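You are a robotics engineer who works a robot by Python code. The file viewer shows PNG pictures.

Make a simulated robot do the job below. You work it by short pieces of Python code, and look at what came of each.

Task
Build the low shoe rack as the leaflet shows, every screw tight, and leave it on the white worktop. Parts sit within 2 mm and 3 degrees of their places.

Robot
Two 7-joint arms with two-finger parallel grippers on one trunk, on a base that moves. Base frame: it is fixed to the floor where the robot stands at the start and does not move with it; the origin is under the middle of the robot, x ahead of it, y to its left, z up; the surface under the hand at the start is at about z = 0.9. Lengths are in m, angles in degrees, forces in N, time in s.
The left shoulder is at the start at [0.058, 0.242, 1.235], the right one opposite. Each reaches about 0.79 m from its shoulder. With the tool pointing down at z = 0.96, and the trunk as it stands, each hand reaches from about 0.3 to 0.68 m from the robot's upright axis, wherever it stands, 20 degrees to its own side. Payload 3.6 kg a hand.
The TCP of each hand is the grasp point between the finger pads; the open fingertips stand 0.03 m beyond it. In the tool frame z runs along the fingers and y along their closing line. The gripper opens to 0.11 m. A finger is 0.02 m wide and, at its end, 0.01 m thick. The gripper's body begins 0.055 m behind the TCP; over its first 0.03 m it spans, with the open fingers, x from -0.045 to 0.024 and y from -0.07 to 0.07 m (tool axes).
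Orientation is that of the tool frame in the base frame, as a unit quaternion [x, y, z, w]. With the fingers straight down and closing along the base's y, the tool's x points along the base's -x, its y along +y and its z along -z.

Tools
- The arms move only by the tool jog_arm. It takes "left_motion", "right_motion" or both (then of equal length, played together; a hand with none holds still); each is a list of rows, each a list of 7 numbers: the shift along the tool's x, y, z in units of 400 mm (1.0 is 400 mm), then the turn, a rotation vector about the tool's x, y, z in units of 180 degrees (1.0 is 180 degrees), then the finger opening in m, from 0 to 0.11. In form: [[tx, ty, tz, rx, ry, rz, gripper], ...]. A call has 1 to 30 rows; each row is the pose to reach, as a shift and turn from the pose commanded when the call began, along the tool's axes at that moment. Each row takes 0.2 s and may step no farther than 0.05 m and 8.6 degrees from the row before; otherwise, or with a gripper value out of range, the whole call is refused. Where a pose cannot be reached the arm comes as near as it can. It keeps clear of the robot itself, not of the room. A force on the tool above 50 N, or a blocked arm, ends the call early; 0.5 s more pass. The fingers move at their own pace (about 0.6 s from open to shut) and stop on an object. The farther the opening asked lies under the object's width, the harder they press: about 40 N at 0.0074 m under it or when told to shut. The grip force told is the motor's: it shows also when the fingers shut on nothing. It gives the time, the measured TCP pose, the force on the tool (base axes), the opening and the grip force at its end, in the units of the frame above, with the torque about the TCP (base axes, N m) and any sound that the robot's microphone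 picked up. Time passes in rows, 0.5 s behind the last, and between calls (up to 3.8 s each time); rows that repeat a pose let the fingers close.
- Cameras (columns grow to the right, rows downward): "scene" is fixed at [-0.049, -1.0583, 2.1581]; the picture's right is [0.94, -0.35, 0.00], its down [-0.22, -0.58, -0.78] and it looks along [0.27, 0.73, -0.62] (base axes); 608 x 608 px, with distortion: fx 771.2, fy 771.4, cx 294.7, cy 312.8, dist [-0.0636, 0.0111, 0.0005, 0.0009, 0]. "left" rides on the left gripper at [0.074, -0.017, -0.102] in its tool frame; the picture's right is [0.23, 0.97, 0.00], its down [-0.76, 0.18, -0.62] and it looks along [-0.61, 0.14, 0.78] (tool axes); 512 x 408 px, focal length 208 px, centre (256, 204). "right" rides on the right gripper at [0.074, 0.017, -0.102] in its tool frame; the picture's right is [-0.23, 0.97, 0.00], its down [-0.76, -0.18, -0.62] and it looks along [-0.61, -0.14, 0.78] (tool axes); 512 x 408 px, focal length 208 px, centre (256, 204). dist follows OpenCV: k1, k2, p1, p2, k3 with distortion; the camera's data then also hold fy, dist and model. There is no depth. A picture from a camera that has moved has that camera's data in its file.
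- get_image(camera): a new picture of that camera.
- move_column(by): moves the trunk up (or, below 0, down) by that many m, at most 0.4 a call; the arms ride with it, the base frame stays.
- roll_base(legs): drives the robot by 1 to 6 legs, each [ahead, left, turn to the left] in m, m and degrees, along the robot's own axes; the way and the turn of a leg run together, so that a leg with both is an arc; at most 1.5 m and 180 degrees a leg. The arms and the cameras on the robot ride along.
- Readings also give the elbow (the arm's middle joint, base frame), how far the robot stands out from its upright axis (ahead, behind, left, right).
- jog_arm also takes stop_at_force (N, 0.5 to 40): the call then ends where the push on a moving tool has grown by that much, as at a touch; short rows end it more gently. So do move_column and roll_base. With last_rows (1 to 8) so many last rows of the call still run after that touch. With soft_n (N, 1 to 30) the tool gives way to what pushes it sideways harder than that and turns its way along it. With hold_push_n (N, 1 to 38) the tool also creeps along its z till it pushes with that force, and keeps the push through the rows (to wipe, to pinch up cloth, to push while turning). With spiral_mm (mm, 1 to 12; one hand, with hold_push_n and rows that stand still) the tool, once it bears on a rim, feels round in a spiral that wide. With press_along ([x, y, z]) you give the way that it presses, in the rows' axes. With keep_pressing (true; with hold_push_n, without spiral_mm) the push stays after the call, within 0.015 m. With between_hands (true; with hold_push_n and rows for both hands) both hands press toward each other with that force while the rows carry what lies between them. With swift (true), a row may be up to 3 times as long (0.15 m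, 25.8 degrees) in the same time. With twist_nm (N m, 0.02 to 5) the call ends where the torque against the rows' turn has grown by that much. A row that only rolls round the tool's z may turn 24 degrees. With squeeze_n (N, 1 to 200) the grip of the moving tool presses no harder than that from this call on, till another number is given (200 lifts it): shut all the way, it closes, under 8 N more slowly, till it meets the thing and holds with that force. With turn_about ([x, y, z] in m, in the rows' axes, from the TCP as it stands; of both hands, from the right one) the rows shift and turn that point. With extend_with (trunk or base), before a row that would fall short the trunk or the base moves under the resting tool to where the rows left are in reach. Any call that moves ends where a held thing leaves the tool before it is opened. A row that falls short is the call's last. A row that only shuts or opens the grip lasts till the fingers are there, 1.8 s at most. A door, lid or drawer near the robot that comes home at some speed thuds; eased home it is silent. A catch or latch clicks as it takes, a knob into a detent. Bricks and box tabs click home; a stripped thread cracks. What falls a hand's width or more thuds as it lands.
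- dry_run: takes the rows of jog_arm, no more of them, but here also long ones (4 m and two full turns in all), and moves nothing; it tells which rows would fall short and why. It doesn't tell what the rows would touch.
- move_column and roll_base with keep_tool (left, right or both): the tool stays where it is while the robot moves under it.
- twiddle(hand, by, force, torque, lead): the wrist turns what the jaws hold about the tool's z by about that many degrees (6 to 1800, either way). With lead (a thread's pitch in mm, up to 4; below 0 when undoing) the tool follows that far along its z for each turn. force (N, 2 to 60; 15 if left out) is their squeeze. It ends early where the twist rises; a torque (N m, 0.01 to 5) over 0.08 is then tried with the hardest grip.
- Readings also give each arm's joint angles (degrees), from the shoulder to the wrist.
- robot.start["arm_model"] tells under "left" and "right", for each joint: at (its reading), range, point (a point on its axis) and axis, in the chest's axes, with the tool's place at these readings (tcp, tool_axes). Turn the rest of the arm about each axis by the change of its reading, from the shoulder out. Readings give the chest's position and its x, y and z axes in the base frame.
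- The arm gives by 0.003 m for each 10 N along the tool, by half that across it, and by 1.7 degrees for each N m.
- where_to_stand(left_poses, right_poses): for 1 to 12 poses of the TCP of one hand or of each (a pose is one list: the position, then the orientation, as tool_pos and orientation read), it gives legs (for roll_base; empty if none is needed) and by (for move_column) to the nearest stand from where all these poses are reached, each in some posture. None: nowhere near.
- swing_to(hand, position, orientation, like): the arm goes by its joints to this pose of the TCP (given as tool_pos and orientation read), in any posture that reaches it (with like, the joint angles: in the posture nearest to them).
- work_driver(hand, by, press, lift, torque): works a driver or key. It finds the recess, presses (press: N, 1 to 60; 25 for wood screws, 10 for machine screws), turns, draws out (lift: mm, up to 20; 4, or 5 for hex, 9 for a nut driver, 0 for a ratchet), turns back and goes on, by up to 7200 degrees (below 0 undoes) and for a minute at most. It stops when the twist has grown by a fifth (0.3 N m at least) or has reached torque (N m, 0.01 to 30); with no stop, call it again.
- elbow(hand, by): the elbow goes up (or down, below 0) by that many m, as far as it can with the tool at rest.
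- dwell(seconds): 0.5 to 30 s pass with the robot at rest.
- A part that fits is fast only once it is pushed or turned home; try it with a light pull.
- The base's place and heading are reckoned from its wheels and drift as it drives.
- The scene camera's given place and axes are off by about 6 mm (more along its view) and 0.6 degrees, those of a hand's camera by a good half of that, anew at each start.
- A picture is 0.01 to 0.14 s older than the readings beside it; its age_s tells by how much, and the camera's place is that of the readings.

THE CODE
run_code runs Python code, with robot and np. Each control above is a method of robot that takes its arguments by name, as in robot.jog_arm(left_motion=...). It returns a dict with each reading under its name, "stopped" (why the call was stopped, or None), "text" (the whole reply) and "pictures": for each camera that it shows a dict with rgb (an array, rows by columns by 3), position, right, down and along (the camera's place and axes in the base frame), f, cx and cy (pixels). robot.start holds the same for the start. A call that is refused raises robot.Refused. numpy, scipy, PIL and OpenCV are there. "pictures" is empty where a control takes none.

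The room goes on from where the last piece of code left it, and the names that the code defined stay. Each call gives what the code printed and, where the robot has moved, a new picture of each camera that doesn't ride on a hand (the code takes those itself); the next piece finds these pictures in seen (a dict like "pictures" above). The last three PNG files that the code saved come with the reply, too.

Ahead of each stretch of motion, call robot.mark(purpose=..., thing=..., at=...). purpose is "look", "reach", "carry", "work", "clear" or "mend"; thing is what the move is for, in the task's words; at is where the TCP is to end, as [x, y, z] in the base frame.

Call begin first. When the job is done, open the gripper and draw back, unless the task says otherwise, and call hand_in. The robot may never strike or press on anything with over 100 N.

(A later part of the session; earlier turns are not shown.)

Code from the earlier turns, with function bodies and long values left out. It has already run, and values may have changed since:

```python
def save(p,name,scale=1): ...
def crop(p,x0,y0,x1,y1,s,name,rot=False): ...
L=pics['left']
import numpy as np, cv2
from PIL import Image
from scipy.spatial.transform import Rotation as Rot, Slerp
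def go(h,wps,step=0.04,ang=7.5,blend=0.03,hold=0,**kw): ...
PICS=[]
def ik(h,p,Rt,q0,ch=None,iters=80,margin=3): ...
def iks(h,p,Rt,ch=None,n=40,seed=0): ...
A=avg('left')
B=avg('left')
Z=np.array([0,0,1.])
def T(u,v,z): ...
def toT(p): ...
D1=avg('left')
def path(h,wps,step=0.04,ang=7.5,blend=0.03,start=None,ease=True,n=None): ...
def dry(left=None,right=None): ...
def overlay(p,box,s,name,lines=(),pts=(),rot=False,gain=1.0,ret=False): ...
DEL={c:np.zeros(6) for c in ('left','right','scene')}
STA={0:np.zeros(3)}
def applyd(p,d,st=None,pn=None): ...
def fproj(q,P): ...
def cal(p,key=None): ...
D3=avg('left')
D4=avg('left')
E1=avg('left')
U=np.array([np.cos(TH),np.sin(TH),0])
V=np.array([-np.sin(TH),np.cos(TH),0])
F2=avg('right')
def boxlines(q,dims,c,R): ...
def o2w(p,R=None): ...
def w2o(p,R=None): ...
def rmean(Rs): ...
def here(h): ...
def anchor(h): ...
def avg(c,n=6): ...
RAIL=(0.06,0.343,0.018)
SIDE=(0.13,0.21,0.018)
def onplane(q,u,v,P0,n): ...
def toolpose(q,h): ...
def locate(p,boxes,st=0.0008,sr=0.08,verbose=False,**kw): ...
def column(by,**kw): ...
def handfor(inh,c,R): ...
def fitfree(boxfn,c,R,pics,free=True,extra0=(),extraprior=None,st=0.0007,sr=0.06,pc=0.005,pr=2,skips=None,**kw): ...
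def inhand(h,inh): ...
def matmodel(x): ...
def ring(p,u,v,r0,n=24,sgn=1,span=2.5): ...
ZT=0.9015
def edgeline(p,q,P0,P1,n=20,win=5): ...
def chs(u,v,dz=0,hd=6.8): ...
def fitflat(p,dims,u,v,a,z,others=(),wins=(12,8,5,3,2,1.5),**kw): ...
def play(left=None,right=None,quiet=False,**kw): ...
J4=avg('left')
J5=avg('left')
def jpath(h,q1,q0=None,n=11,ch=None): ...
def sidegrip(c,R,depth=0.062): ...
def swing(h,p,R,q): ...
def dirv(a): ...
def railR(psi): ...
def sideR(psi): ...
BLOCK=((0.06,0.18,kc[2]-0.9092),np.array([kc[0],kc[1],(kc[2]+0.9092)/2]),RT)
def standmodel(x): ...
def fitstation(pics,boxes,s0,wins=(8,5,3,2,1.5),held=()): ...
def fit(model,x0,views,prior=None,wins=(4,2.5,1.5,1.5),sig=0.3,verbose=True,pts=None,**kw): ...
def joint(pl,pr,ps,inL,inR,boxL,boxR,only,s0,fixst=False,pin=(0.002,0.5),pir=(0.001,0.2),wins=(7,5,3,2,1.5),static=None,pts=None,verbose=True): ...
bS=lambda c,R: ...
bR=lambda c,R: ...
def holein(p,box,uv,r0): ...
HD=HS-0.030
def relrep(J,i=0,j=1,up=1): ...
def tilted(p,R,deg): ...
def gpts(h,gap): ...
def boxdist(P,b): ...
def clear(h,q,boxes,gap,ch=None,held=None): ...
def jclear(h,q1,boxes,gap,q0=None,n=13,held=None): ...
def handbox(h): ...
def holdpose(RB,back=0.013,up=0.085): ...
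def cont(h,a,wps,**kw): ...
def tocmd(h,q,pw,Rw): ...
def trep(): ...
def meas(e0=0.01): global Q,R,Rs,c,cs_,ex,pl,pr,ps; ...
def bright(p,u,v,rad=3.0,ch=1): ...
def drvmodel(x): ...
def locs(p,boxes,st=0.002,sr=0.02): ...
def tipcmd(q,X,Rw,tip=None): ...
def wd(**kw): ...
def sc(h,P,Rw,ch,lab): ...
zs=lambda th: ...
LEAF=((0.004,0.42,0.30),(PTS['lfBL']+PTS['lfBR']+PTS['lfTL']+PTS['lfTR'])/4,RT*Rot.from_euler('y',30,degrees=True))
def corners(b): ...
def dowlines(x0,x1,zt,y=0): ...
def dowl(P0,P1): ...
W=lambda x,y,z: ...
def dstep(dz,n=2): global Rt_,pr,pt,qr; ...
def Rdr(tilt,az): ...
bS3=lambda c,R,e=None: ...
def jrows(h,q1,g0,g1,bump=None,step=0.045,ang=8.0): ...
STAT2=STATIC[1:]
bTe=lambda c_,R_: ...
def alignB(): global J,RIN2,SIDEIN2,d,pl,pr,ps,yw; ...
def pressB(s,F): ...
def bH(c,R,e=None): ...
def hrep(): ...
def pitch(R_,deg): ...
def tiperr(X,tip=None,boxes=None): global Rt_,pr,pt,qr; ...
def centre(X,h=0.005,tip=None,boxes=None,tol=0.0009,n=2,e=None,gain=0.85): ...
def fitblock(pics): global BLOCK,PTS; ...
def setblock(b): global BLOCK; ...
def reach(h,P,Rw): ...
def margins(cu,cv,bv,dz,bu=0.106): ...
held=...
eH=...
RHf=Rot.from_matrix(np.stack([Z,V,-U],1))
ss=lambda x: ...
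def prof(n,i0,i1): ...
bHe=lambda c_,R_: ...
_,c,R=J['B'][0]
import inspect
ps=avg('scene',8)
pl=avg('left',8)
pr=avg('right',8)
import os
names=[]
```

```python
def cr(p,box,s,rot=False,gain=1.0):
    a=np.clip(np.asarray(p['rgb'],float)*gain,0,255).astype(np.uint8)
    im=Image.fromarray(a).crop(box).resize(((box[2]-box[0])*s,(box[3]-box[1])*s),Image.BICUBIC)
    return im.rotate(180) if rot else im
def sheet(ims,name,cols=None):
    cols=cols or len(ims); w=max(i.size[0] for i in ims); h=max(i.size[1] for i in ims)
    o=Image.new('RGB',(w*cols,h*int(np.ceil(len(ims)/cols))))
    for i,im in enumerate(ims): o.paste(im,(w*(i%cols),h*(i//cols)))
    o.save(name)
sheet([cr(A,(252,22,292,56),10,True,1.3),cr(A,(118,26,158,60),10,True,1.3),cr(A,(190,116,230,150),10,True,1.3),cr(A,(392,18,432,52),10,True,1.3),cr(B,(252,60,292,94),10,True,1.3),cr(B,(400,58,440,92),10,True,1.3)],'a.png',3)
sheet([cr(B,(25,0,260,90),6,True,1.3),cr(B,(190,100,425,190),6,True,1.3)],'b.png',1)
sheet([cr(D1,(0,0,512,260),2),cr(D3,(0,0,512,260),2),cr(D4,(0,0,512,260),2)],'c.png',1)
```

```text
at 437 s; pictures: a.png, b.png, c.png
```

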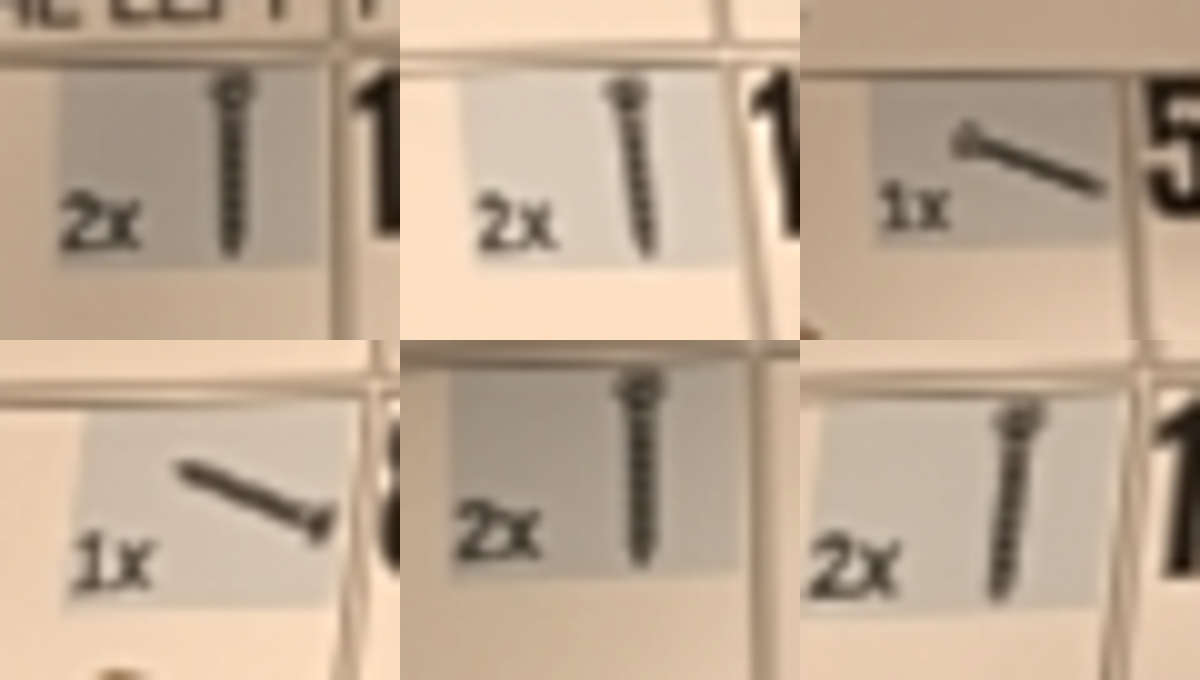

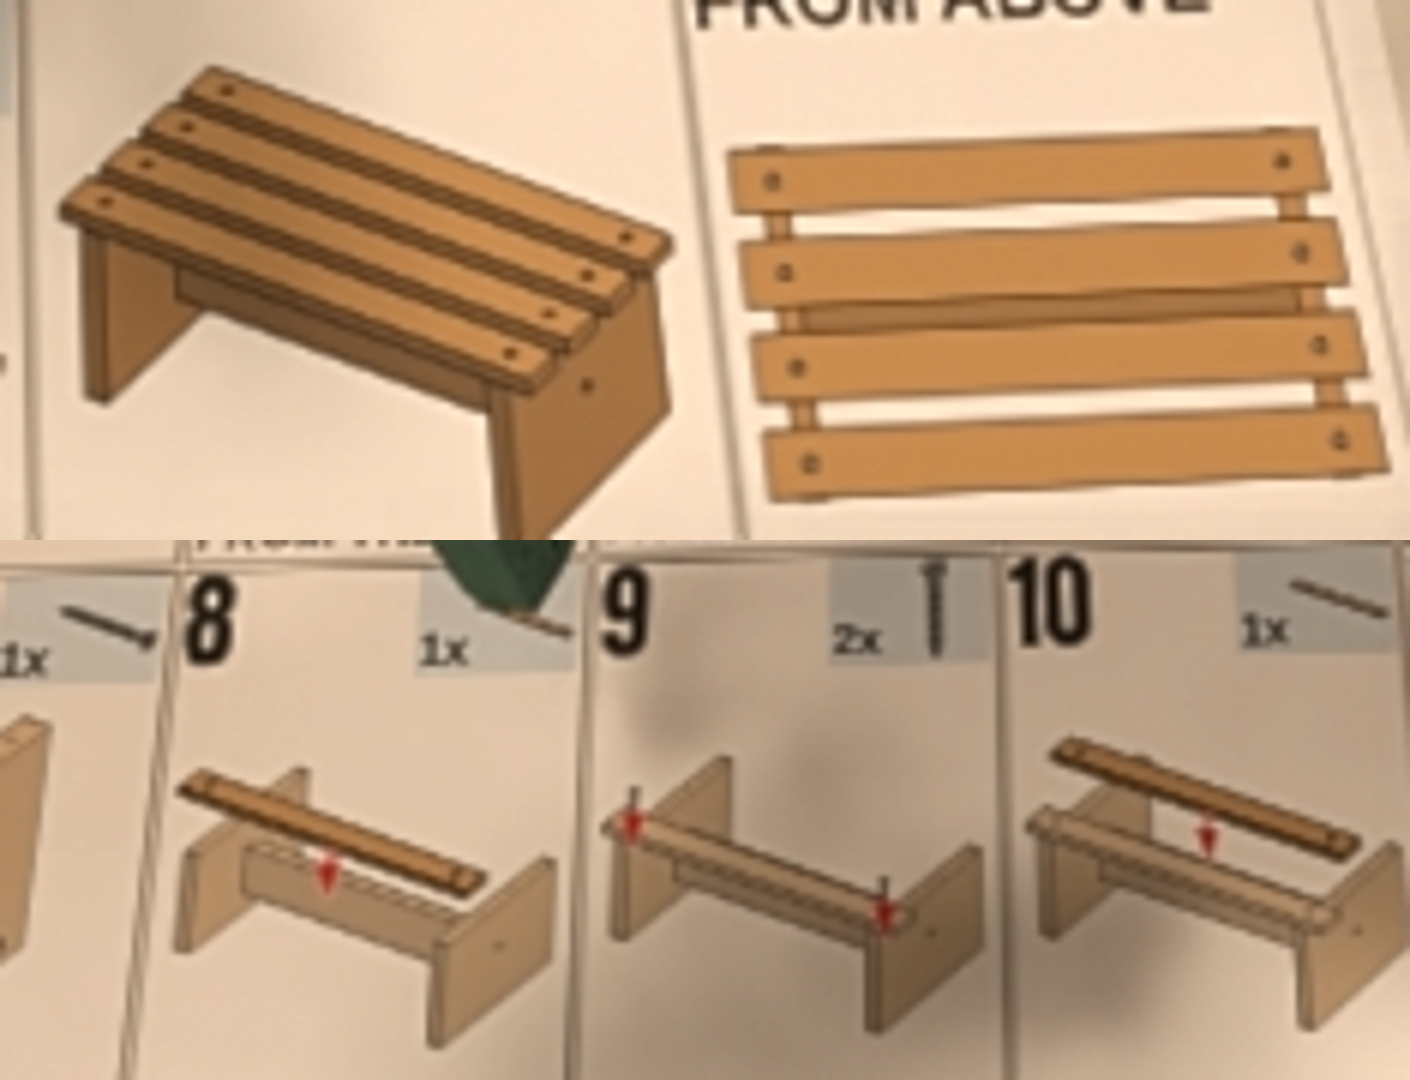

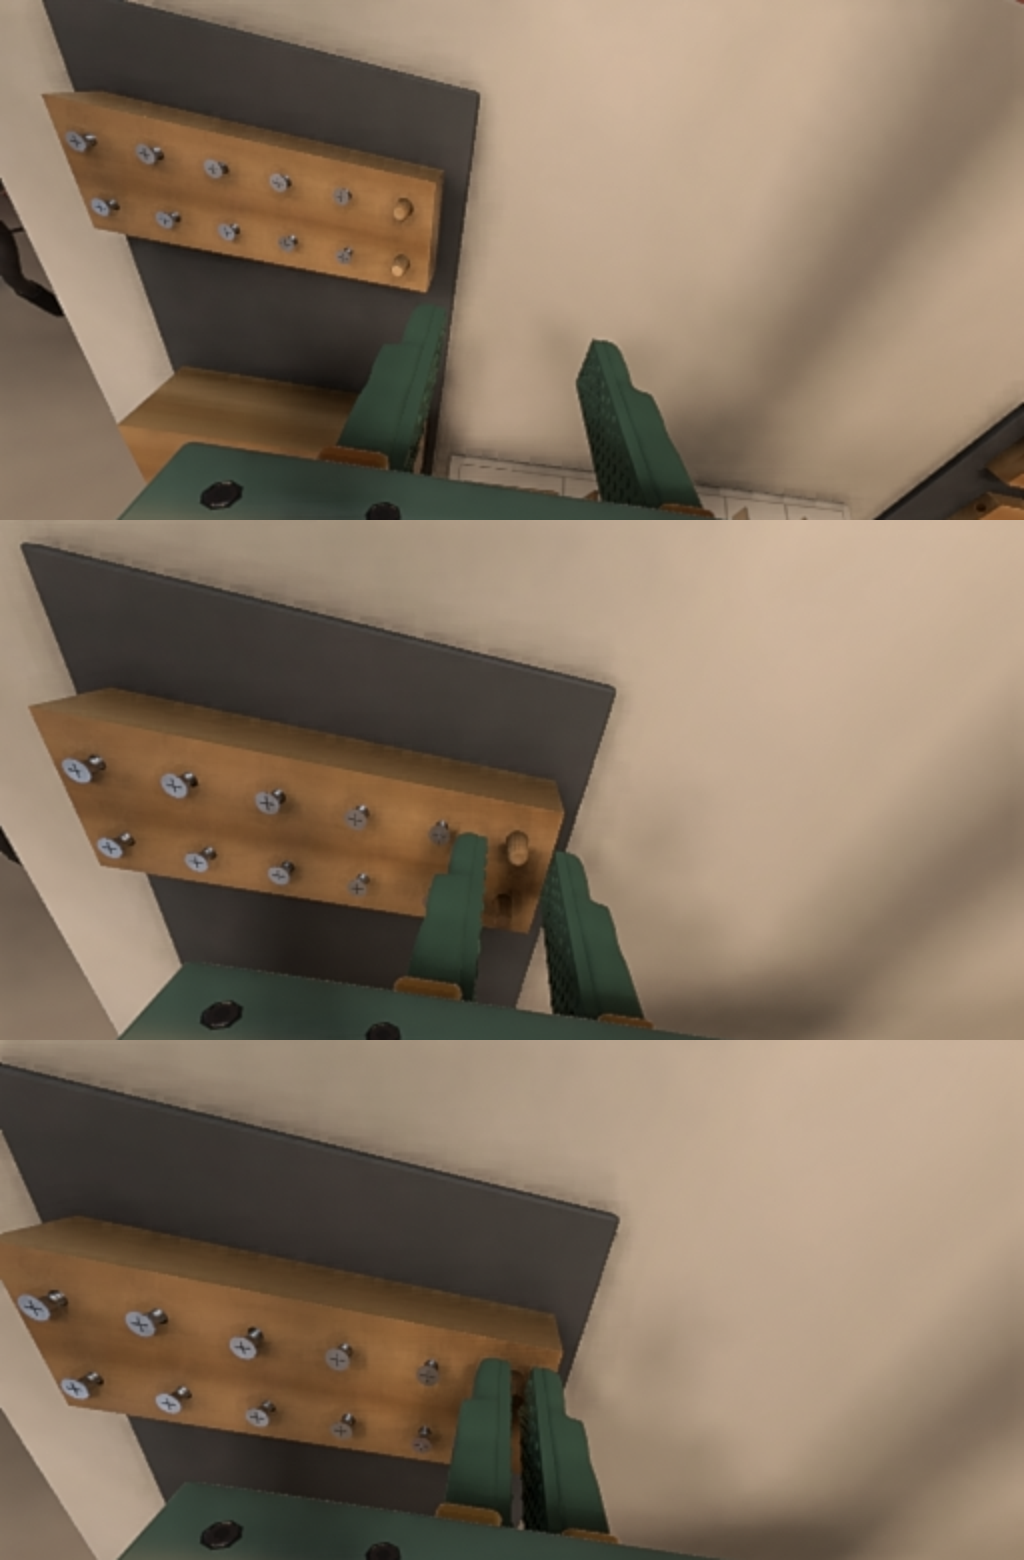

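```python
sheet([cr(globals()[k],(0,0,512,300),1) for k in ['F1','F2','G1','G2','H2','J1','J2','J3','J4','J5','K1','M1']],'a.png',3)
sheet([cr(L,(0,0,512,300),2),cr(E1,(0,0,512,300),2)],'b.png',1)
print([(i,p_['cam'],p_.get('st'),np.round(toT(np.array(p_['position'])),2).tolist()) for i,p_ in enumerate(PICS) if isinstance(p_,dict) and p_.get('cam')!='scene'])
```

```text
[(0, 'left', None, [0.63, 0.17, 1.27]), (1, 'left', 0, [0.63, 0.17, 1.27]), (3, 'left', 0, [0.59, 0.17, 1.14]), (5, 'left', 0, [0.41, -0.04, 1.19]), (6, 'right', 0, [0.43, -0.25, 1.27]), (8, 'left', 0, [0.4, -0.1, 1.15]), (9, 'left', 0, [0.4, -0.11, 1.1]), (10, 'left', None, [0.4, -0.1, 1.08]), (11, 'left', 0, [0.33, 0.16, 1.35]), (12, 'left', 1, [0.41, 0.99, 1.35]), (13, 'right', 1, [0.57, 0.59, 1.27]), (15, 'right', 1, [0.69, 0.75, 1.09]), (16, 'right', 1, [0.69, 0.74, 1.04]), (17, 'left', 1, [0.38, 0.85, 1.49]), (18, 'right', 1, [0.47, 0.64, 1.16]), (20, 'left', 1, [0.38, 0.85, 1.49]), (21, 'right', 1, [0.47, 0.64, 1.15]), (23, 'left', 1, [0.37, 0.77, 1.41]), (24, 'right', 1, [0.47, 0.64, 1.15]), (26, 'left', 1, [0.37, 0.78, 1.4]), (27, 'left', 1, [0.37, 0.77, 1.39]), (28, 'left', 1, [0.37, 0.78, 1.37]), (29, 'left', 1, [0.37, 0.78, 1.4]), (31, 'left', 1, [0.37, 0.78, 1.4]), (32, 'left', 1, [0.54, 0.89, 1.1]), (33, 'left', 1, [0.68, 0.76, 0.99]), (34, 'left', 1, [0.64, 0.8, 0.98]), (35, 'left', 1, [0.56, 0.91, 0.98]), (37, 'left', 1, [0.54, 0.97, 1.09]), (39, 'left', 1, [0.67, 1.23, 0.9]), (40, 'left', 1, [0.76, 1.1, 0.9]), (41, 'left', 1, [0.74, 1.1, 0.98]), (43, 'right', 1, [0.49, 0.49, 1.2]), (44, 'left', 2, [0.72, 0.49, 1.19]), (45, 'right', 2, [0.46, -0.12, 1.2]), (47, 'left', 2, [0.65, 0.29, 1.26]), (48, 'right', 2, [0.42, 0.09, 1.15]), (50, 'left', 2, [0.65, 0.29, 1.25]), (51, 'right', 2, [0.42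, 0.09, 1.15]), (53, 'left', 2, [0.65, 0.29, 1.24]), (54, 'right', 2, [0.42, 0.09, 1.15]), (56, 'left', 2, [0.65, 0.29, 1.23]), (57, 'right', 2, [0.42, 0.09, 1.15]), (59, 'left', 2, [0.4, 0.4, 1.09]), (60, 'left', 2, [0.37, 0.29, 1.08]), (61, 'right', 2, [0.42, 0.09, 1.15]), (63, 'left', 2, [0.39, 0.26, 1.09]), (64, 'right', 2, [0.42, 0.09, 1.15]), (66, 'left', 2, [0.39, 0.26, 1.09]), (67, 'right', 2, [0.42, 0.09, 1.15]), (69, 'left', 2, [0.39, 0.26, 1.09]), (70, 'right', 2, [0.47, -0.06, 1.33]), (72, 'left', 2, [0.39, 0.26, 1.09]), (73, 'right', 2, [0.46, -0.05, 1.33]), (75, 'left', 2, [0.39, 0.26, 1.09]), (76, 'right', 2, [0.46, -0.05, 1.33]), (78, 'left', 2, [0.39, 0.26, 1.09]), (79, 'right', 2, [0.46, -0.05, 1.33]), (81, 'left', 2, [0.39, 0.25, 1.09]), (82, 'right', 2, [0.46, -0.05, 1.33]), (84, 'right', 2, [0.74, -0.13, 1.28]), (86, 'right', 2, [0.75, -0.13, 1.19]), (88, 'right', 2, [0.54, -0.07, 1.26]), (90, 'left', 2, [0.39, 0.26, 1.08]), (91, 'right', 2, [0.54, -0.07, 1.26]), (93, 'right', 2, [0.54, -0.07, 1.23]), (95, 'right', 2, [0.54, -0.07, 1.23]), (96, 'right', 2, [0.54, -0.15, 1.25]), (98, 'right', 2, [0.56, 0.14, 1.59]), (100, 'left', 2, [0.39, 0.26, 1.08]), (101, 'right', 2, [0.56, 0.14, 1.58]), (103, 'right', 2, [0.56, 0.14, 1.54]), (105, 'right', 2, [0.64, 0.02, 1.41]), (107, 'left', 2, [0.39, 0.26, 1.09]), (108, 'right', 2, [0.75, -0.13, 1.27]), (110, 'left', 2, [0.41, 0.28, 1.09]), (111, 'right', 2, [0.52, -0.01, 1.11]), (113, 'left', 2, [0.41, 0.28, 1.08]), (114, 'right', 2, [0.52, -0.01, 1.09]), (116, 'left', 2, [0.41, 0.28, 1.08]), (117, 'right', 2, [0.49, 0.27, 1.43]), (119, 'right', 2, [0.49, 0.28, 1.42]), (120, 'right', 2, [0.49, 0.27, 1.41]), (121, 'right', 2, [0.49, 0.28, 1.41]), (122, 'right', 2, [0.49, 0.28, 1.4]), (123, 'left', 2, [0.41, 0.28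, 1.08]), (124, 'right', 2, [0.52, 0.31, 1.42]), (127, 'left', 2, [0.42, 0.42, 1.19]), (128, 'right', 2, [0.52, 0.31, 1.42]), (129, 'left', 3, [0.44, 1.0, 1.19]), (130, 'right', 3, [0.54, 0.89, 1.42]), (132, 'left', 3, [0.76, 1.1, 0.9]), (133, 'right', 3, [0.79, 0.48, 1.09]), (135, 'left', 3, [0.76, 1.1, 0.9]), (136, 'right', 3, [0.7, 0.86, 1.08]), (138, 'left', 3, [0.76, 1.1, 0.9]), (139, 'right', 3, [0.7, 0.86, 1.08]), (141, 'left', 4, [0.68, 0.57, 1.28]), (142, 'right', 4, [0.31, -0.07, 1.14]), (144, 'left', 4, [0.64, 0.29, 1.27]), (145, 'right', 4, [0.42, 0.09, 1.22]), (147, 'left', 4, [0.64, 0.29, 1.27]), (148, 'right', 4, [0.42, 0.09, 1.22]), (150, 'left', 4, [0.64, 0.29, 1.26]), (151, 'right', 4, [0.42, 0.09, 1.22]), (153, 'left', 4, [0.64, 0.29, 1.26]), (154, 'right', 4, [0.42, 0.08, 1.22]), (156, 'left', 4, [0.64, 0.29, 1.26]), (157, 'right', 4, [0.42, 0.08, 1.22]), (159, 'left', 4, [0.64, 0.29, 1.26]), (160, 'right', 4, [0.42, 0.08, 1.22]), (162, 'left', 4, [0.59, 0.32, 1.15]), (163, 'right', 4, [0.58, 0.13, 1.22]), (165, 'left', 4, [0.55, 0.27, 1.15]), (166, 'right', 4, [0.75, -0.14, 1.28]), (168, 'right', 4, [0.58, -0.11, 1.25]), (170, 'right', 4, [0.58, -0.11, 1.25]), (171, 'right', 4, [0.58, -0.11, 1.23]), (172, 'right', 4, [0.52, -0.22, 1.24]), (174, 'right', 4, [0.52, -0.22, 1.24]), (176, 'left', 4, [0.55, 0.27, 1.15]), (177, 'right', 4, [0.59, -0.13, 1.24]), (179, 'right', 4, [0.59, -0.13, 1.23]), (180, 'right', 4, [0.59, -0.13, 1.22]), (182, 'right', 4, [0.59, -0.13, 1.24]), (184, 'left', 4, [0.55, 0.27, 1.15]), (185, 'right', 4, [0.59, -0.13, 1.24]), (187, 'right', 4, [0.55, 0.15, 1.6]), (189, 'left', 4, [0.55, 0.27, 1.15]), (190, 'right', 4, [0.54, 0.15, 1.59]), (191, 'right', 4, [0.54, 0.15, 1.59]), (193, 'right', 4, [0.54, 0.15, 1.59]), (195, 'right',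 4, [0.54, 0.15, 1.55]), (197, 'right', 4, [0.56, -0.0, 1.43]), (199, 'left', 4, [0.55, 0.27, 1.15]), (200, 'left', 5, [0.53, 0.11, 1.2]), (201, 'right', 5, [0.56, -0.16, 1.35]), (203, 'left', 5, [0.53, 0.11, 1.1]), (204, 'right', 5, [0.56, -0.16, 1.25]), (206, 'left', 5, [0.55, 0.44, 1.16]), (207, 'right', 5, [0.56, -0.16, 1.25]), (210, 'left', 5, [0.55, 0.44, 1.16]), (211, 'right', 5, [0.56, -0.16, 1.25])]
at 437 s; pictures: a.png, b.png
```

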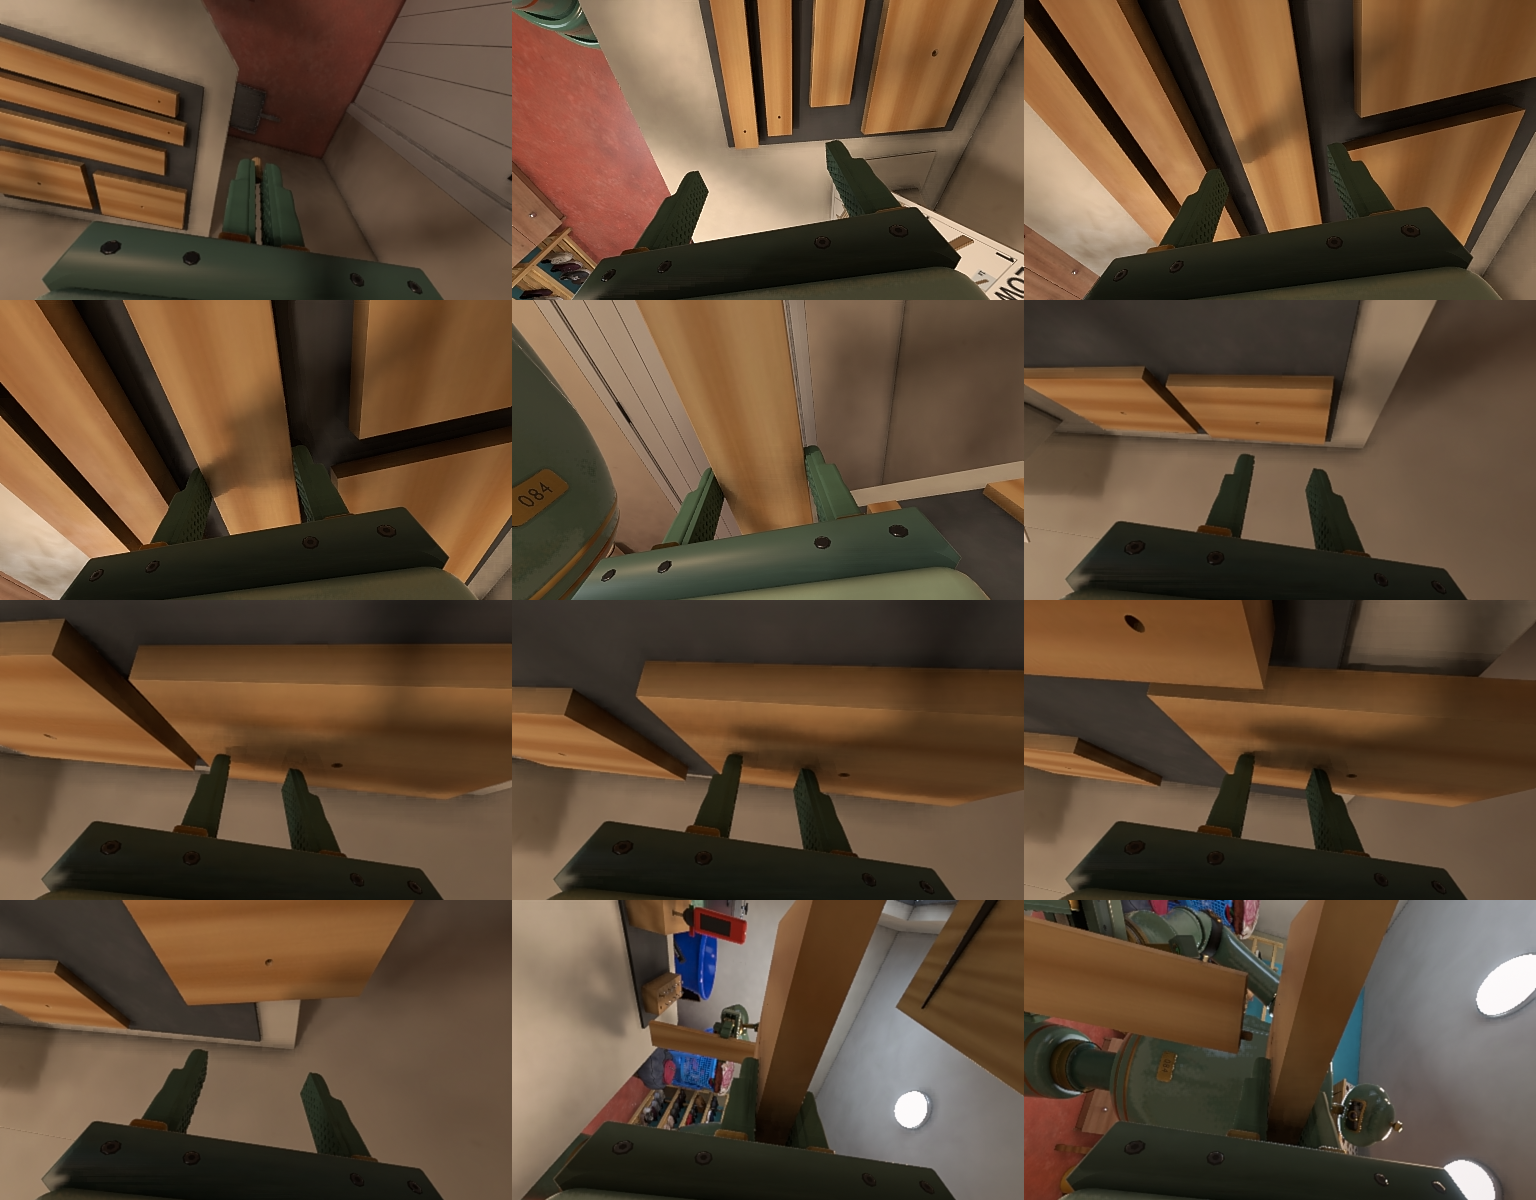

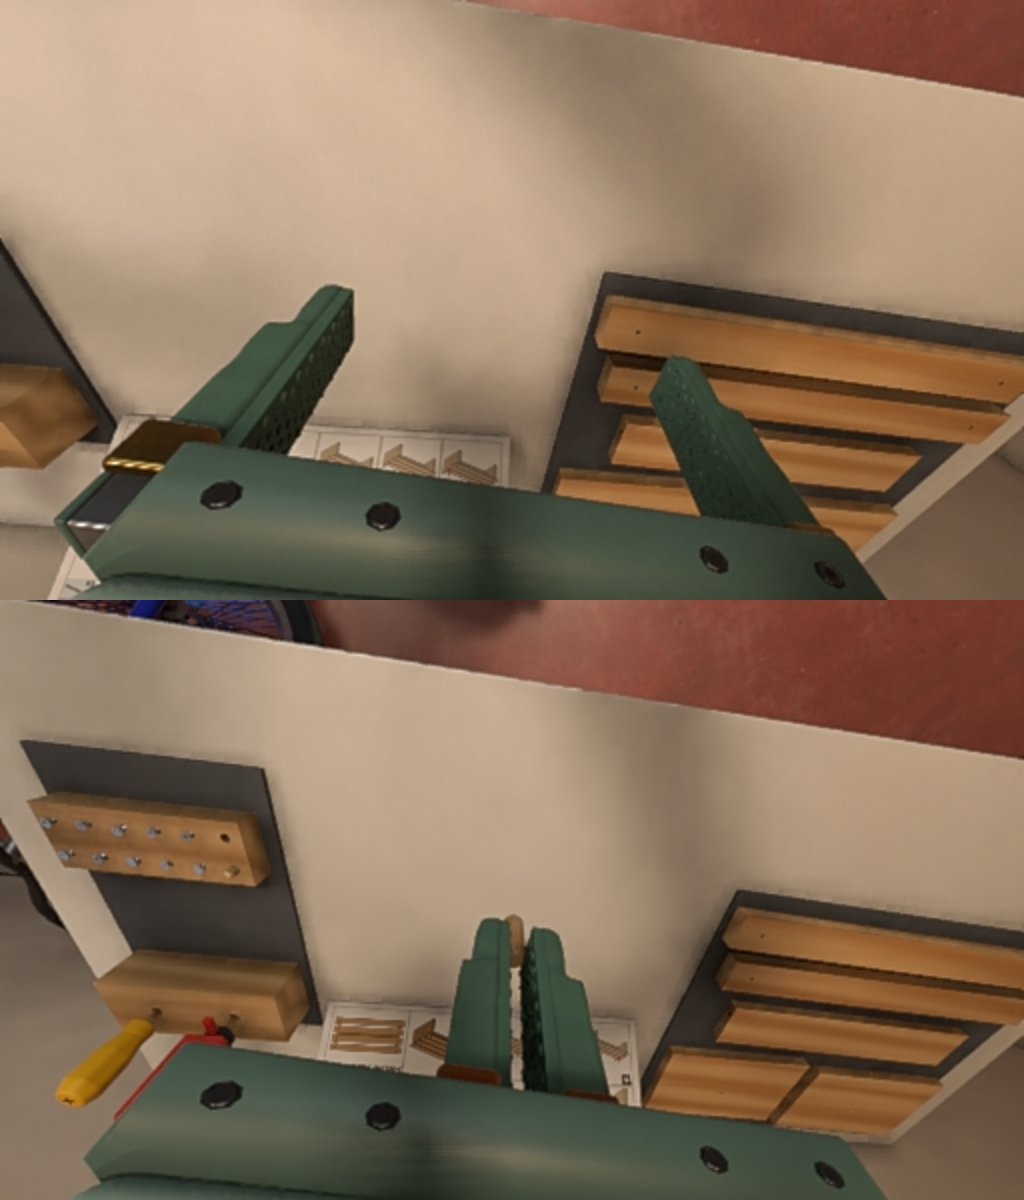

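```python
sheet([cr(A,(50,0,120,30),14,True,1.4),cr(A,(195,0,265,30),14,True,1.4),cr(B,(330,22,400,58),14,True,1.4),cr(B,(338,122,408,158),14,True,1.4)],'a.png',1)
def around(p,X,s=12,h=16,gain=1.3):
    u,v=fproj(cal(p),np.array([X]))[0]; u,v=int(u),int(v); return cr(p,(u-h,v-h,u+h,v+h),s,gain=gain)
sheet([cr(J5,(250,45,290,85),10),cr(J4,(90,5,130,45),10),cr(F2,(402,34,442,74),10),cr(F2,(240,105,280,145),10),cr(pl,(254,64,294,104),10),cr(pl,(192,70,232,110),10)],'b.png',3)
sheet([cr(D4,(0,110,240,220),6,gain=1.2)],'c.png')
```

```text
at 437 s; pictures: b.png, c.png
```

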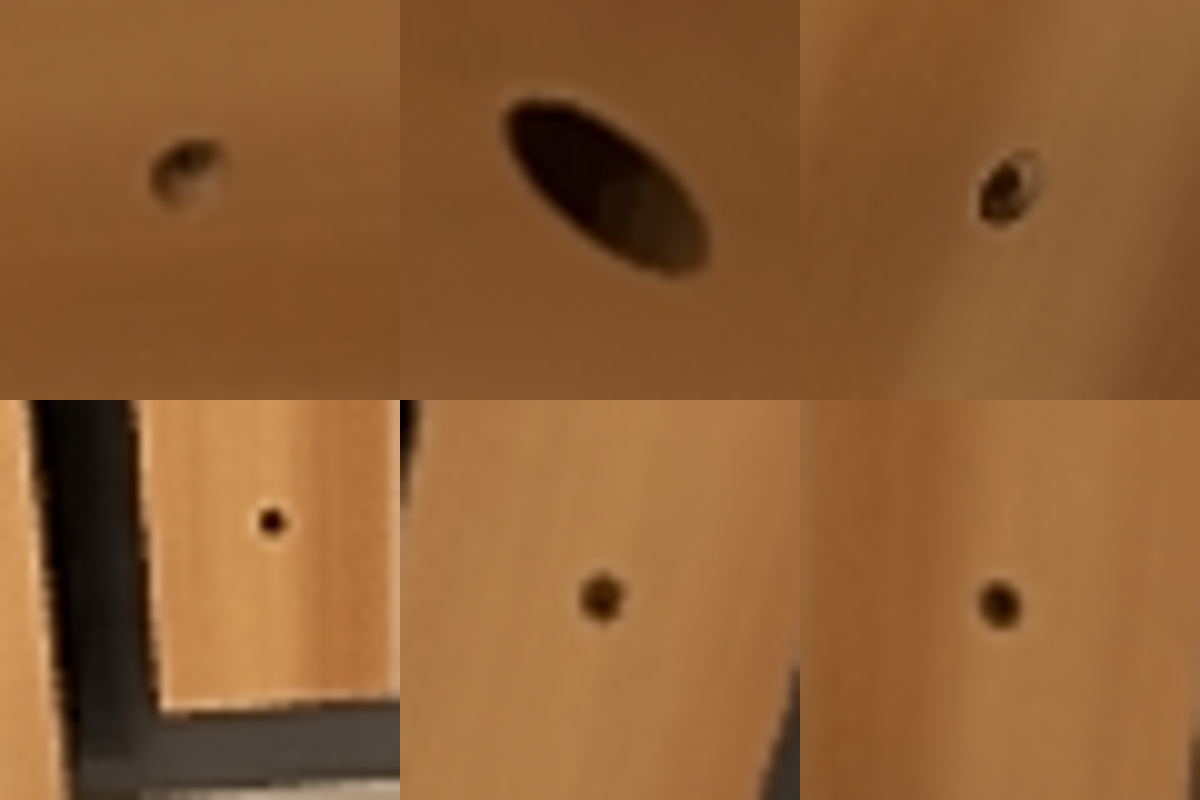

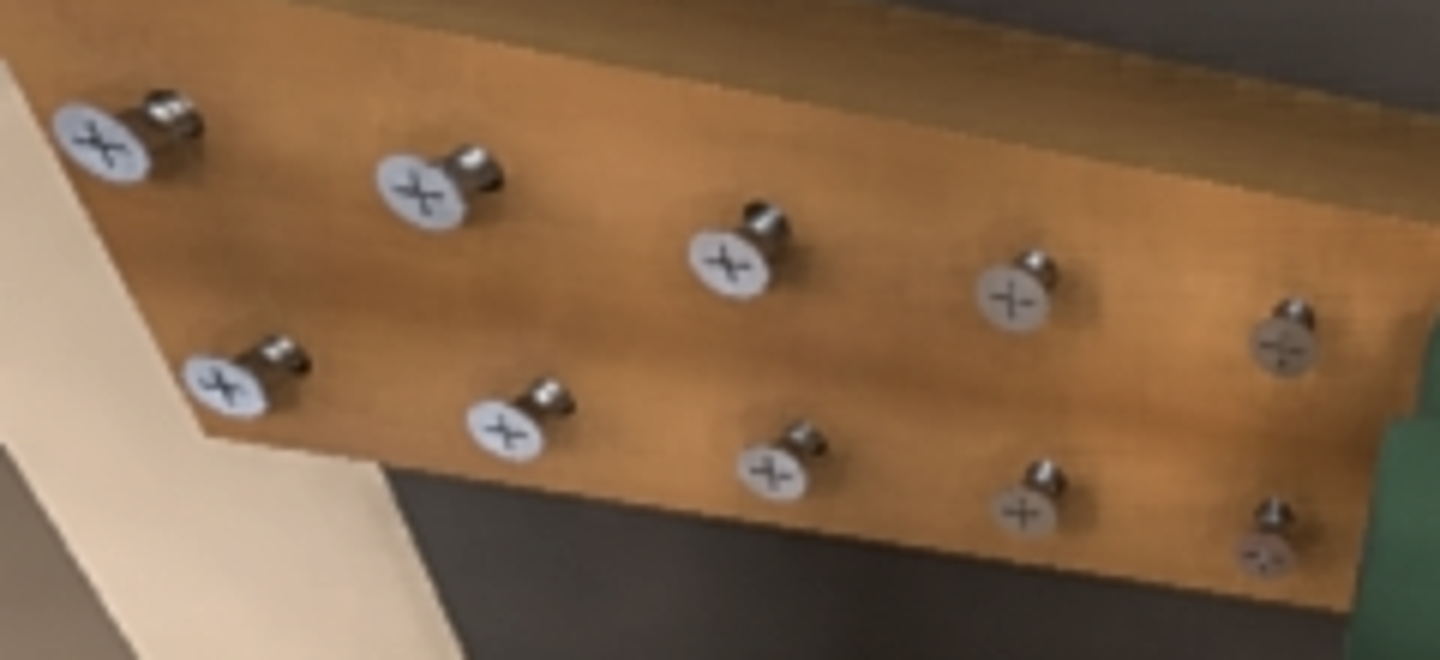

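```python
sheet([cr(A,(50,0,120,30),14,True,1.4),cr(A,(195,0,265,30),14,True,1.4),cr(B,(330,22,400,58),14,True,1.4),cr(B,(338,122,408,158),14,True,1.4)],'d.png',1)
sheet([cr(A,(0,0,512,60),3,True,1.3)],'e.png')
```

```text
at 437 s; pictures: e.png
```

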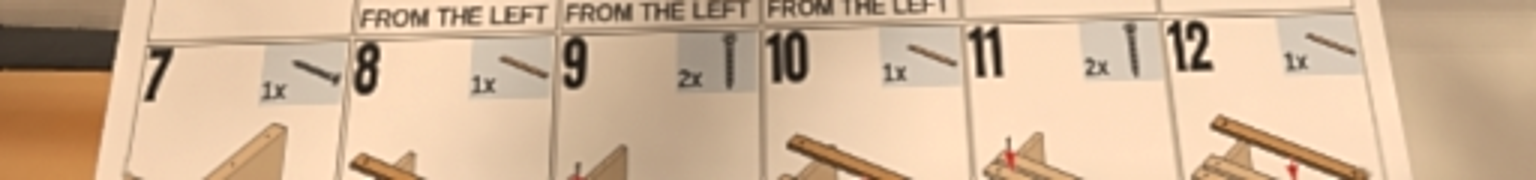

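```python
sheet([cr(A,(50,0,115,30),11,True,1.4),cr(A,(195,0,260,30),11,True,1.4),cr(B,(332,22,397,58),11,True,1.4),cr(B,(338,122,403,158),11,True,1.4)],'d.png',2)
```

```text
at 437 s; pictures: d.png
```

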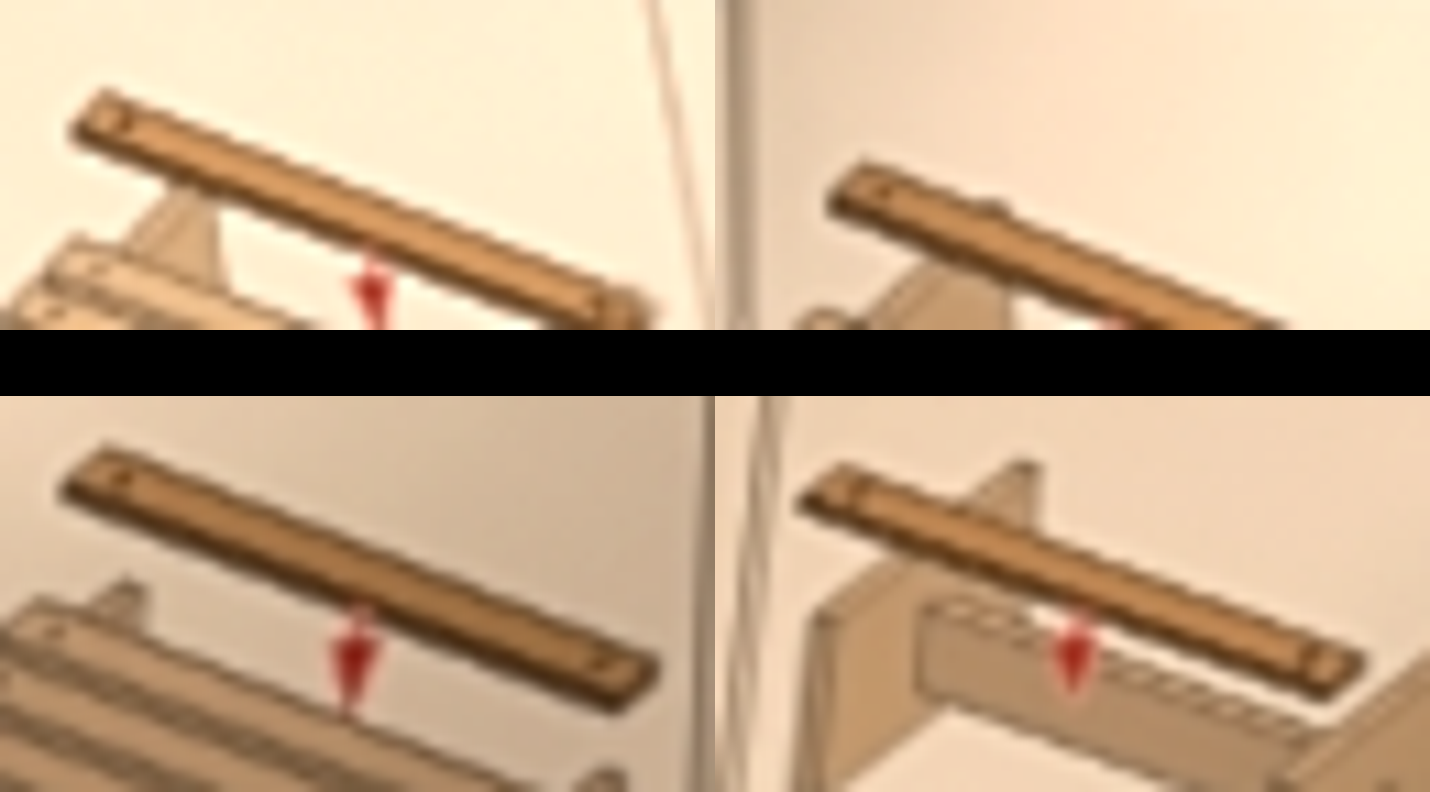

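```python
print(toT(c),eH,SIDE,HD); hrep()
c0=T(0.506,0.163,ZT+0.0595)
B_=bH(c0,RHf,eH)
qr=locate(pr,[BLOCK],st=0.002); qs=cal(ps)
overlay(qr,(0,0,260,300),4,'a.png',lines=sum([boxlines(qr,*b) for b in B_],[]))
overlay(qs,(220,240,420,430),5,'b.png',lines=sum([boxlines(qs,*b) for b in B_],[]))
```

```text
[0.5062 0.1629 0.9766] [-0.009   0.0008] (0.13, 0.21, 0.018) -0.020499999999999997
H [0.5062 0.1629 0.9766] axis [ -0.2433 -57.2905] yaws [np.float64(99.7), np.float64(130.96), np.float64(102.96)]
  pose fix [1.5244 0.8537 1.1018] [ 0.008  -0.0173  0.0206]
at 437 s; pictures: a.png, b.png
```

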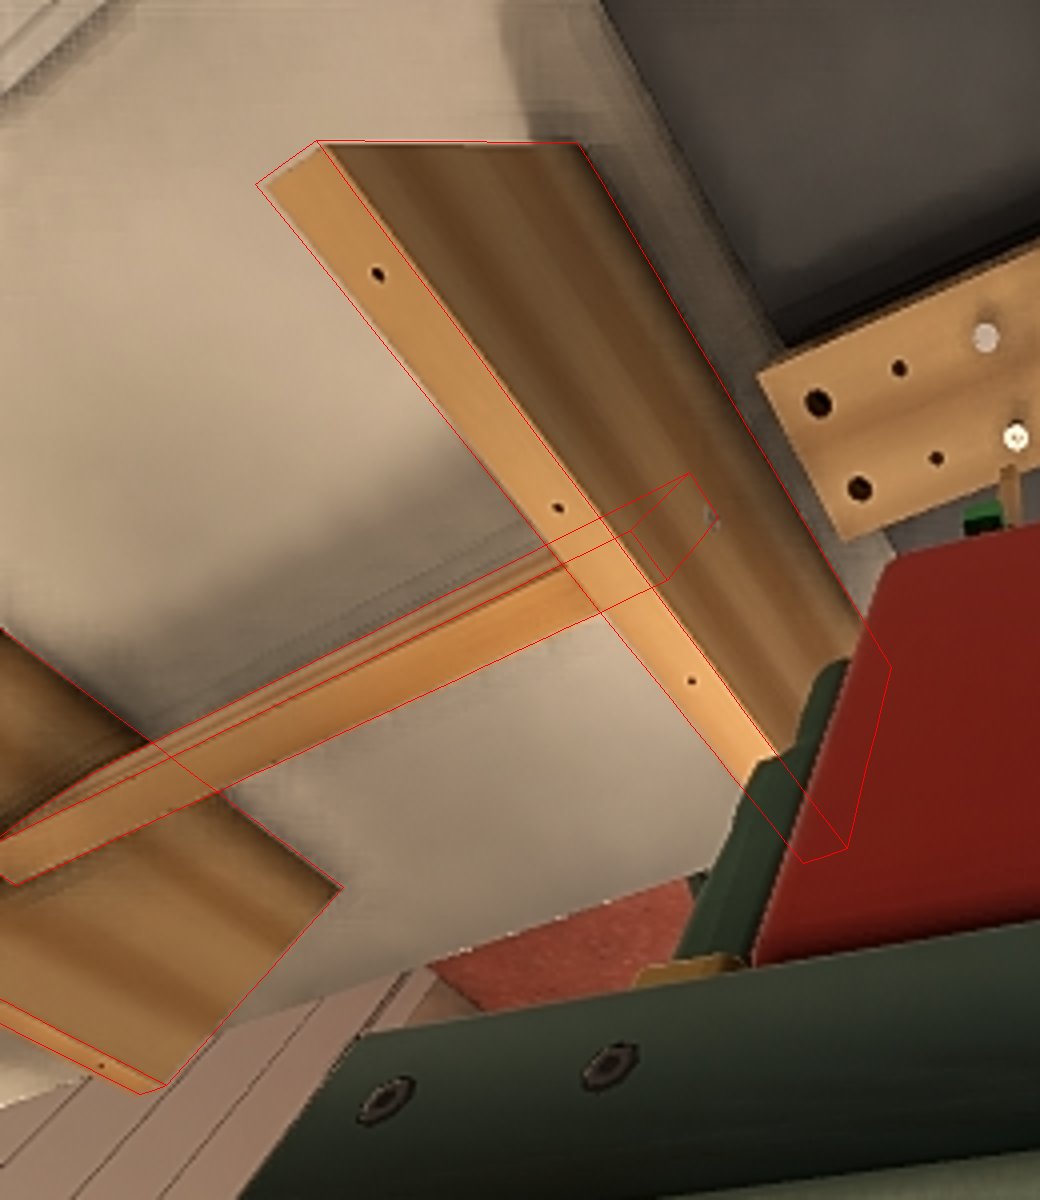

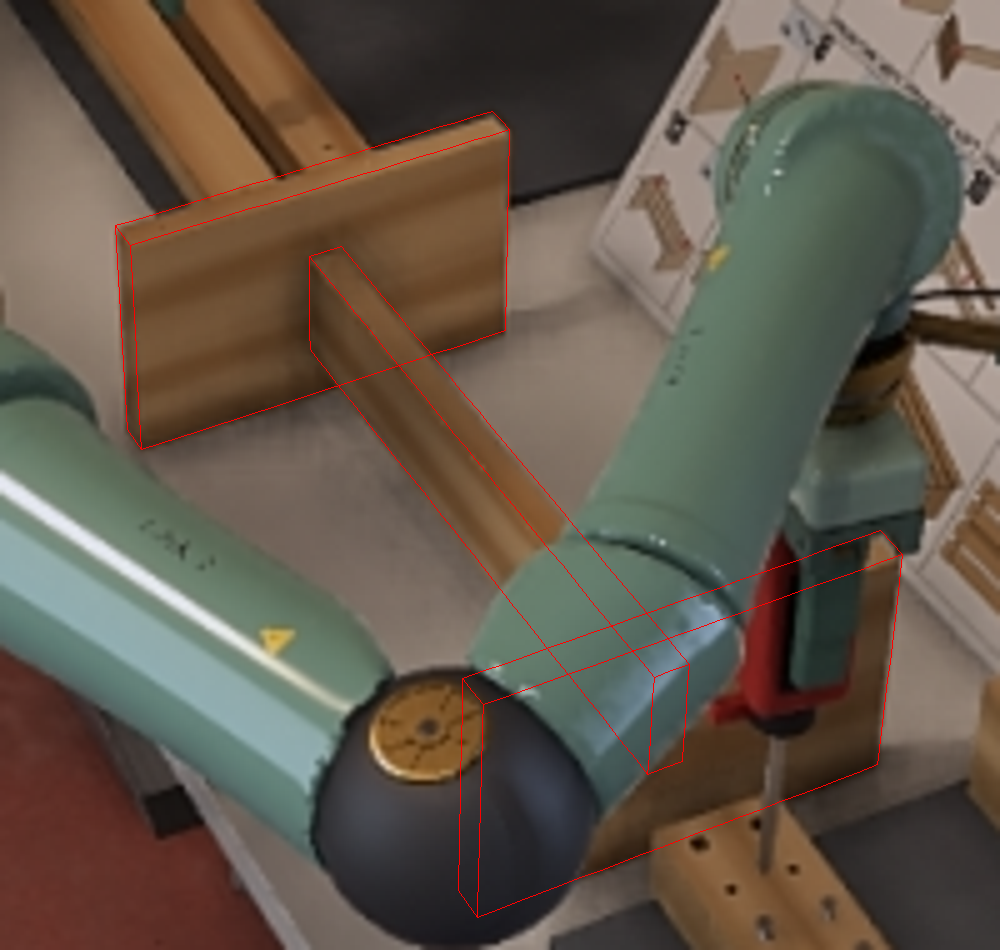

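```python
def bF(x):
    """x: u,v,yaw,rail du,rail z,rail roll, dz, A du"""
    Ry=Rot.from_rotvec([0,0,x[2]]); o=T(x[0],x[1],ZT+x[6]); Rr_=Ry*RHf
    Uu,Vv=Ry.apply(U),Ry.apply(V)
    return [(RAIL,o+Uu*x[3]+Z*x[4],Rot.from_rotvec(Vv*x[5])*Rr_),((0.13,0.018,0.21),o+Vv*0.1805+Z*0.065+Uu*x[7],Rr_),((0.13,0.018,0.21),o-Vv*0.1805+Z*0.065,Rr_)]
print(RAIL,np.round(toT(RHf.apply([1,0,0])),3),np.round(toT(RHf.apply([0,1,0])),3),np.round(toT(RHf.apply([0,0,1])),3))
x0=np.array([0.506,0.163,0,0,0.0595,0,0,0]); sg=np.array([0.005,0.005,0.03,0.001,0.002,0.02,0.0007,0.0005])
camr=lambda x: applyd(pr,DEL['right'],STA[5],x[8:14]); cams=lambda x: applyd(ps,DEL['scene'],None,x[14:20])
X0=np.r_[x0,np.zeros(12)]; SG=np.r_[sg,[0.0015]*3,[np.radians(0.07)]*3,[0.0015]*3,[np.radians(0.02)]*3]
x,sd=fit(lambda x:bF(x)+[BLOCK,STAT2[3],STAT2[0],STAT2[1]],X0,[(pr,camr,[0,1,2,3]),(ps,cams,[0,1,3,4])],prior=lambda x:(x-X0)/SG,wins=(3,2,1.5,1.5))
print(np.round(x[:8]*1000,2),np.degrees(x[[2,5]]),np.round(sd[:8]*1000,2)); print(np.round(x[8:11]*1000,2),np.round(x[14:17]*1000,2))
XF=x[:8].copy(); FR=bF(XF); qr=camr(x); qs=cams(x)
def pilot(i,s,xf=None):
    xf=XF if xf is None else xf
    Ry=Rot.from_rotvec([0,0,xf[2]]); return T(xf[0],xf[1],ZT+xf[6]+0.13)+Ry.apply(U*([-0.0845,-0.0282,0.0282,0.0845][i]+(xf[7] if s>0 else 0))+V*0.1805*s)
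for i,s in ((3,-1),(2,-1),(1,-1),(0,1)):
    X=pilot(i,s); u,v=fproj(qr,np.array([X]))[0]; print(i,s,u,v)
overlay(qr,(0,0,260,300),4,'a.png',lines=sum([boxlines(qr,*b) for b in FR],[]),pts=fproj(qr,np.array([pilot(i,s) for i in range(4) for s in (-1,1)])))
```

```text
(0.06, 0.343, 0.018) [0. 0. 1.] [-0.  1.  0.] [-1.  0.  0.]
  view 0 box 0 e2:10:-0.06 e4:64:+0.04 e6:71:+1.11 e7:78:-0.11
  view 0 box 1 e1:31:-0.69 e7:3:-0.30 e8:34:-0.23 e10:15:+0.00 e11:13:-0.05
  view 0 box 2 e0:32:+0.01 e6:4:-0.04 e8:42:-0.05 e10:41:-0.01 e11:42:+0.03
  view 0 box 3 e1:15:-0.03 e3:15:-0.11 e5:41:-0.17 e6:29:-0.06 e10:4:-0.59 e11:6:+0.52
  view 1 box 0 e3:3:+0.08 e5:40:-0.27 e6:56:+0.20 e7:37:-0.16 e11:4:+0.00
  view 1 box 1 e0:32:+0.08 e3:32:-0.06 e5:2:+0.04 e6:4:+0.11 e7:1:+1.07 e8:39:+0.19 e10:52:+0.18 e11:48:+0.07
  view 1 box 3 e0:13:+0.65 e1:15:+0.14 e3:15:+0.04 e4:44:-0.21 e5:36:+0.18 e7:45:-0.04 e8:9:-0.10 e9:9:-0.00 e10:9:+0.10
  view 1 box 4 e0:2:-0.05 e4:42:-0.23 e5:26:+0.79 e7:37:+0.47 e8:7:-0.05 e9:6:+0.34 e10:2:-0.78
[504.68 162.31  -1.23   0.47  58.61   9.35  -0.74  -0.13] [-0.0707  0.5357] [0.32 0.34 1.12 0.31 0.6  5.41 0.43 0.4 ]
[1.   1.35 0.65] [-1.09 -0.94  1.26]
3 -1 94.15818685398565 68.15752833702882
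2 -1 139.53223811990784 126.94553844914525
1 -1 173.16490172086594 170.52104719714842
0 1 26.142172259343994 267.0531423650792
at 437 s; pictures: a.png
```

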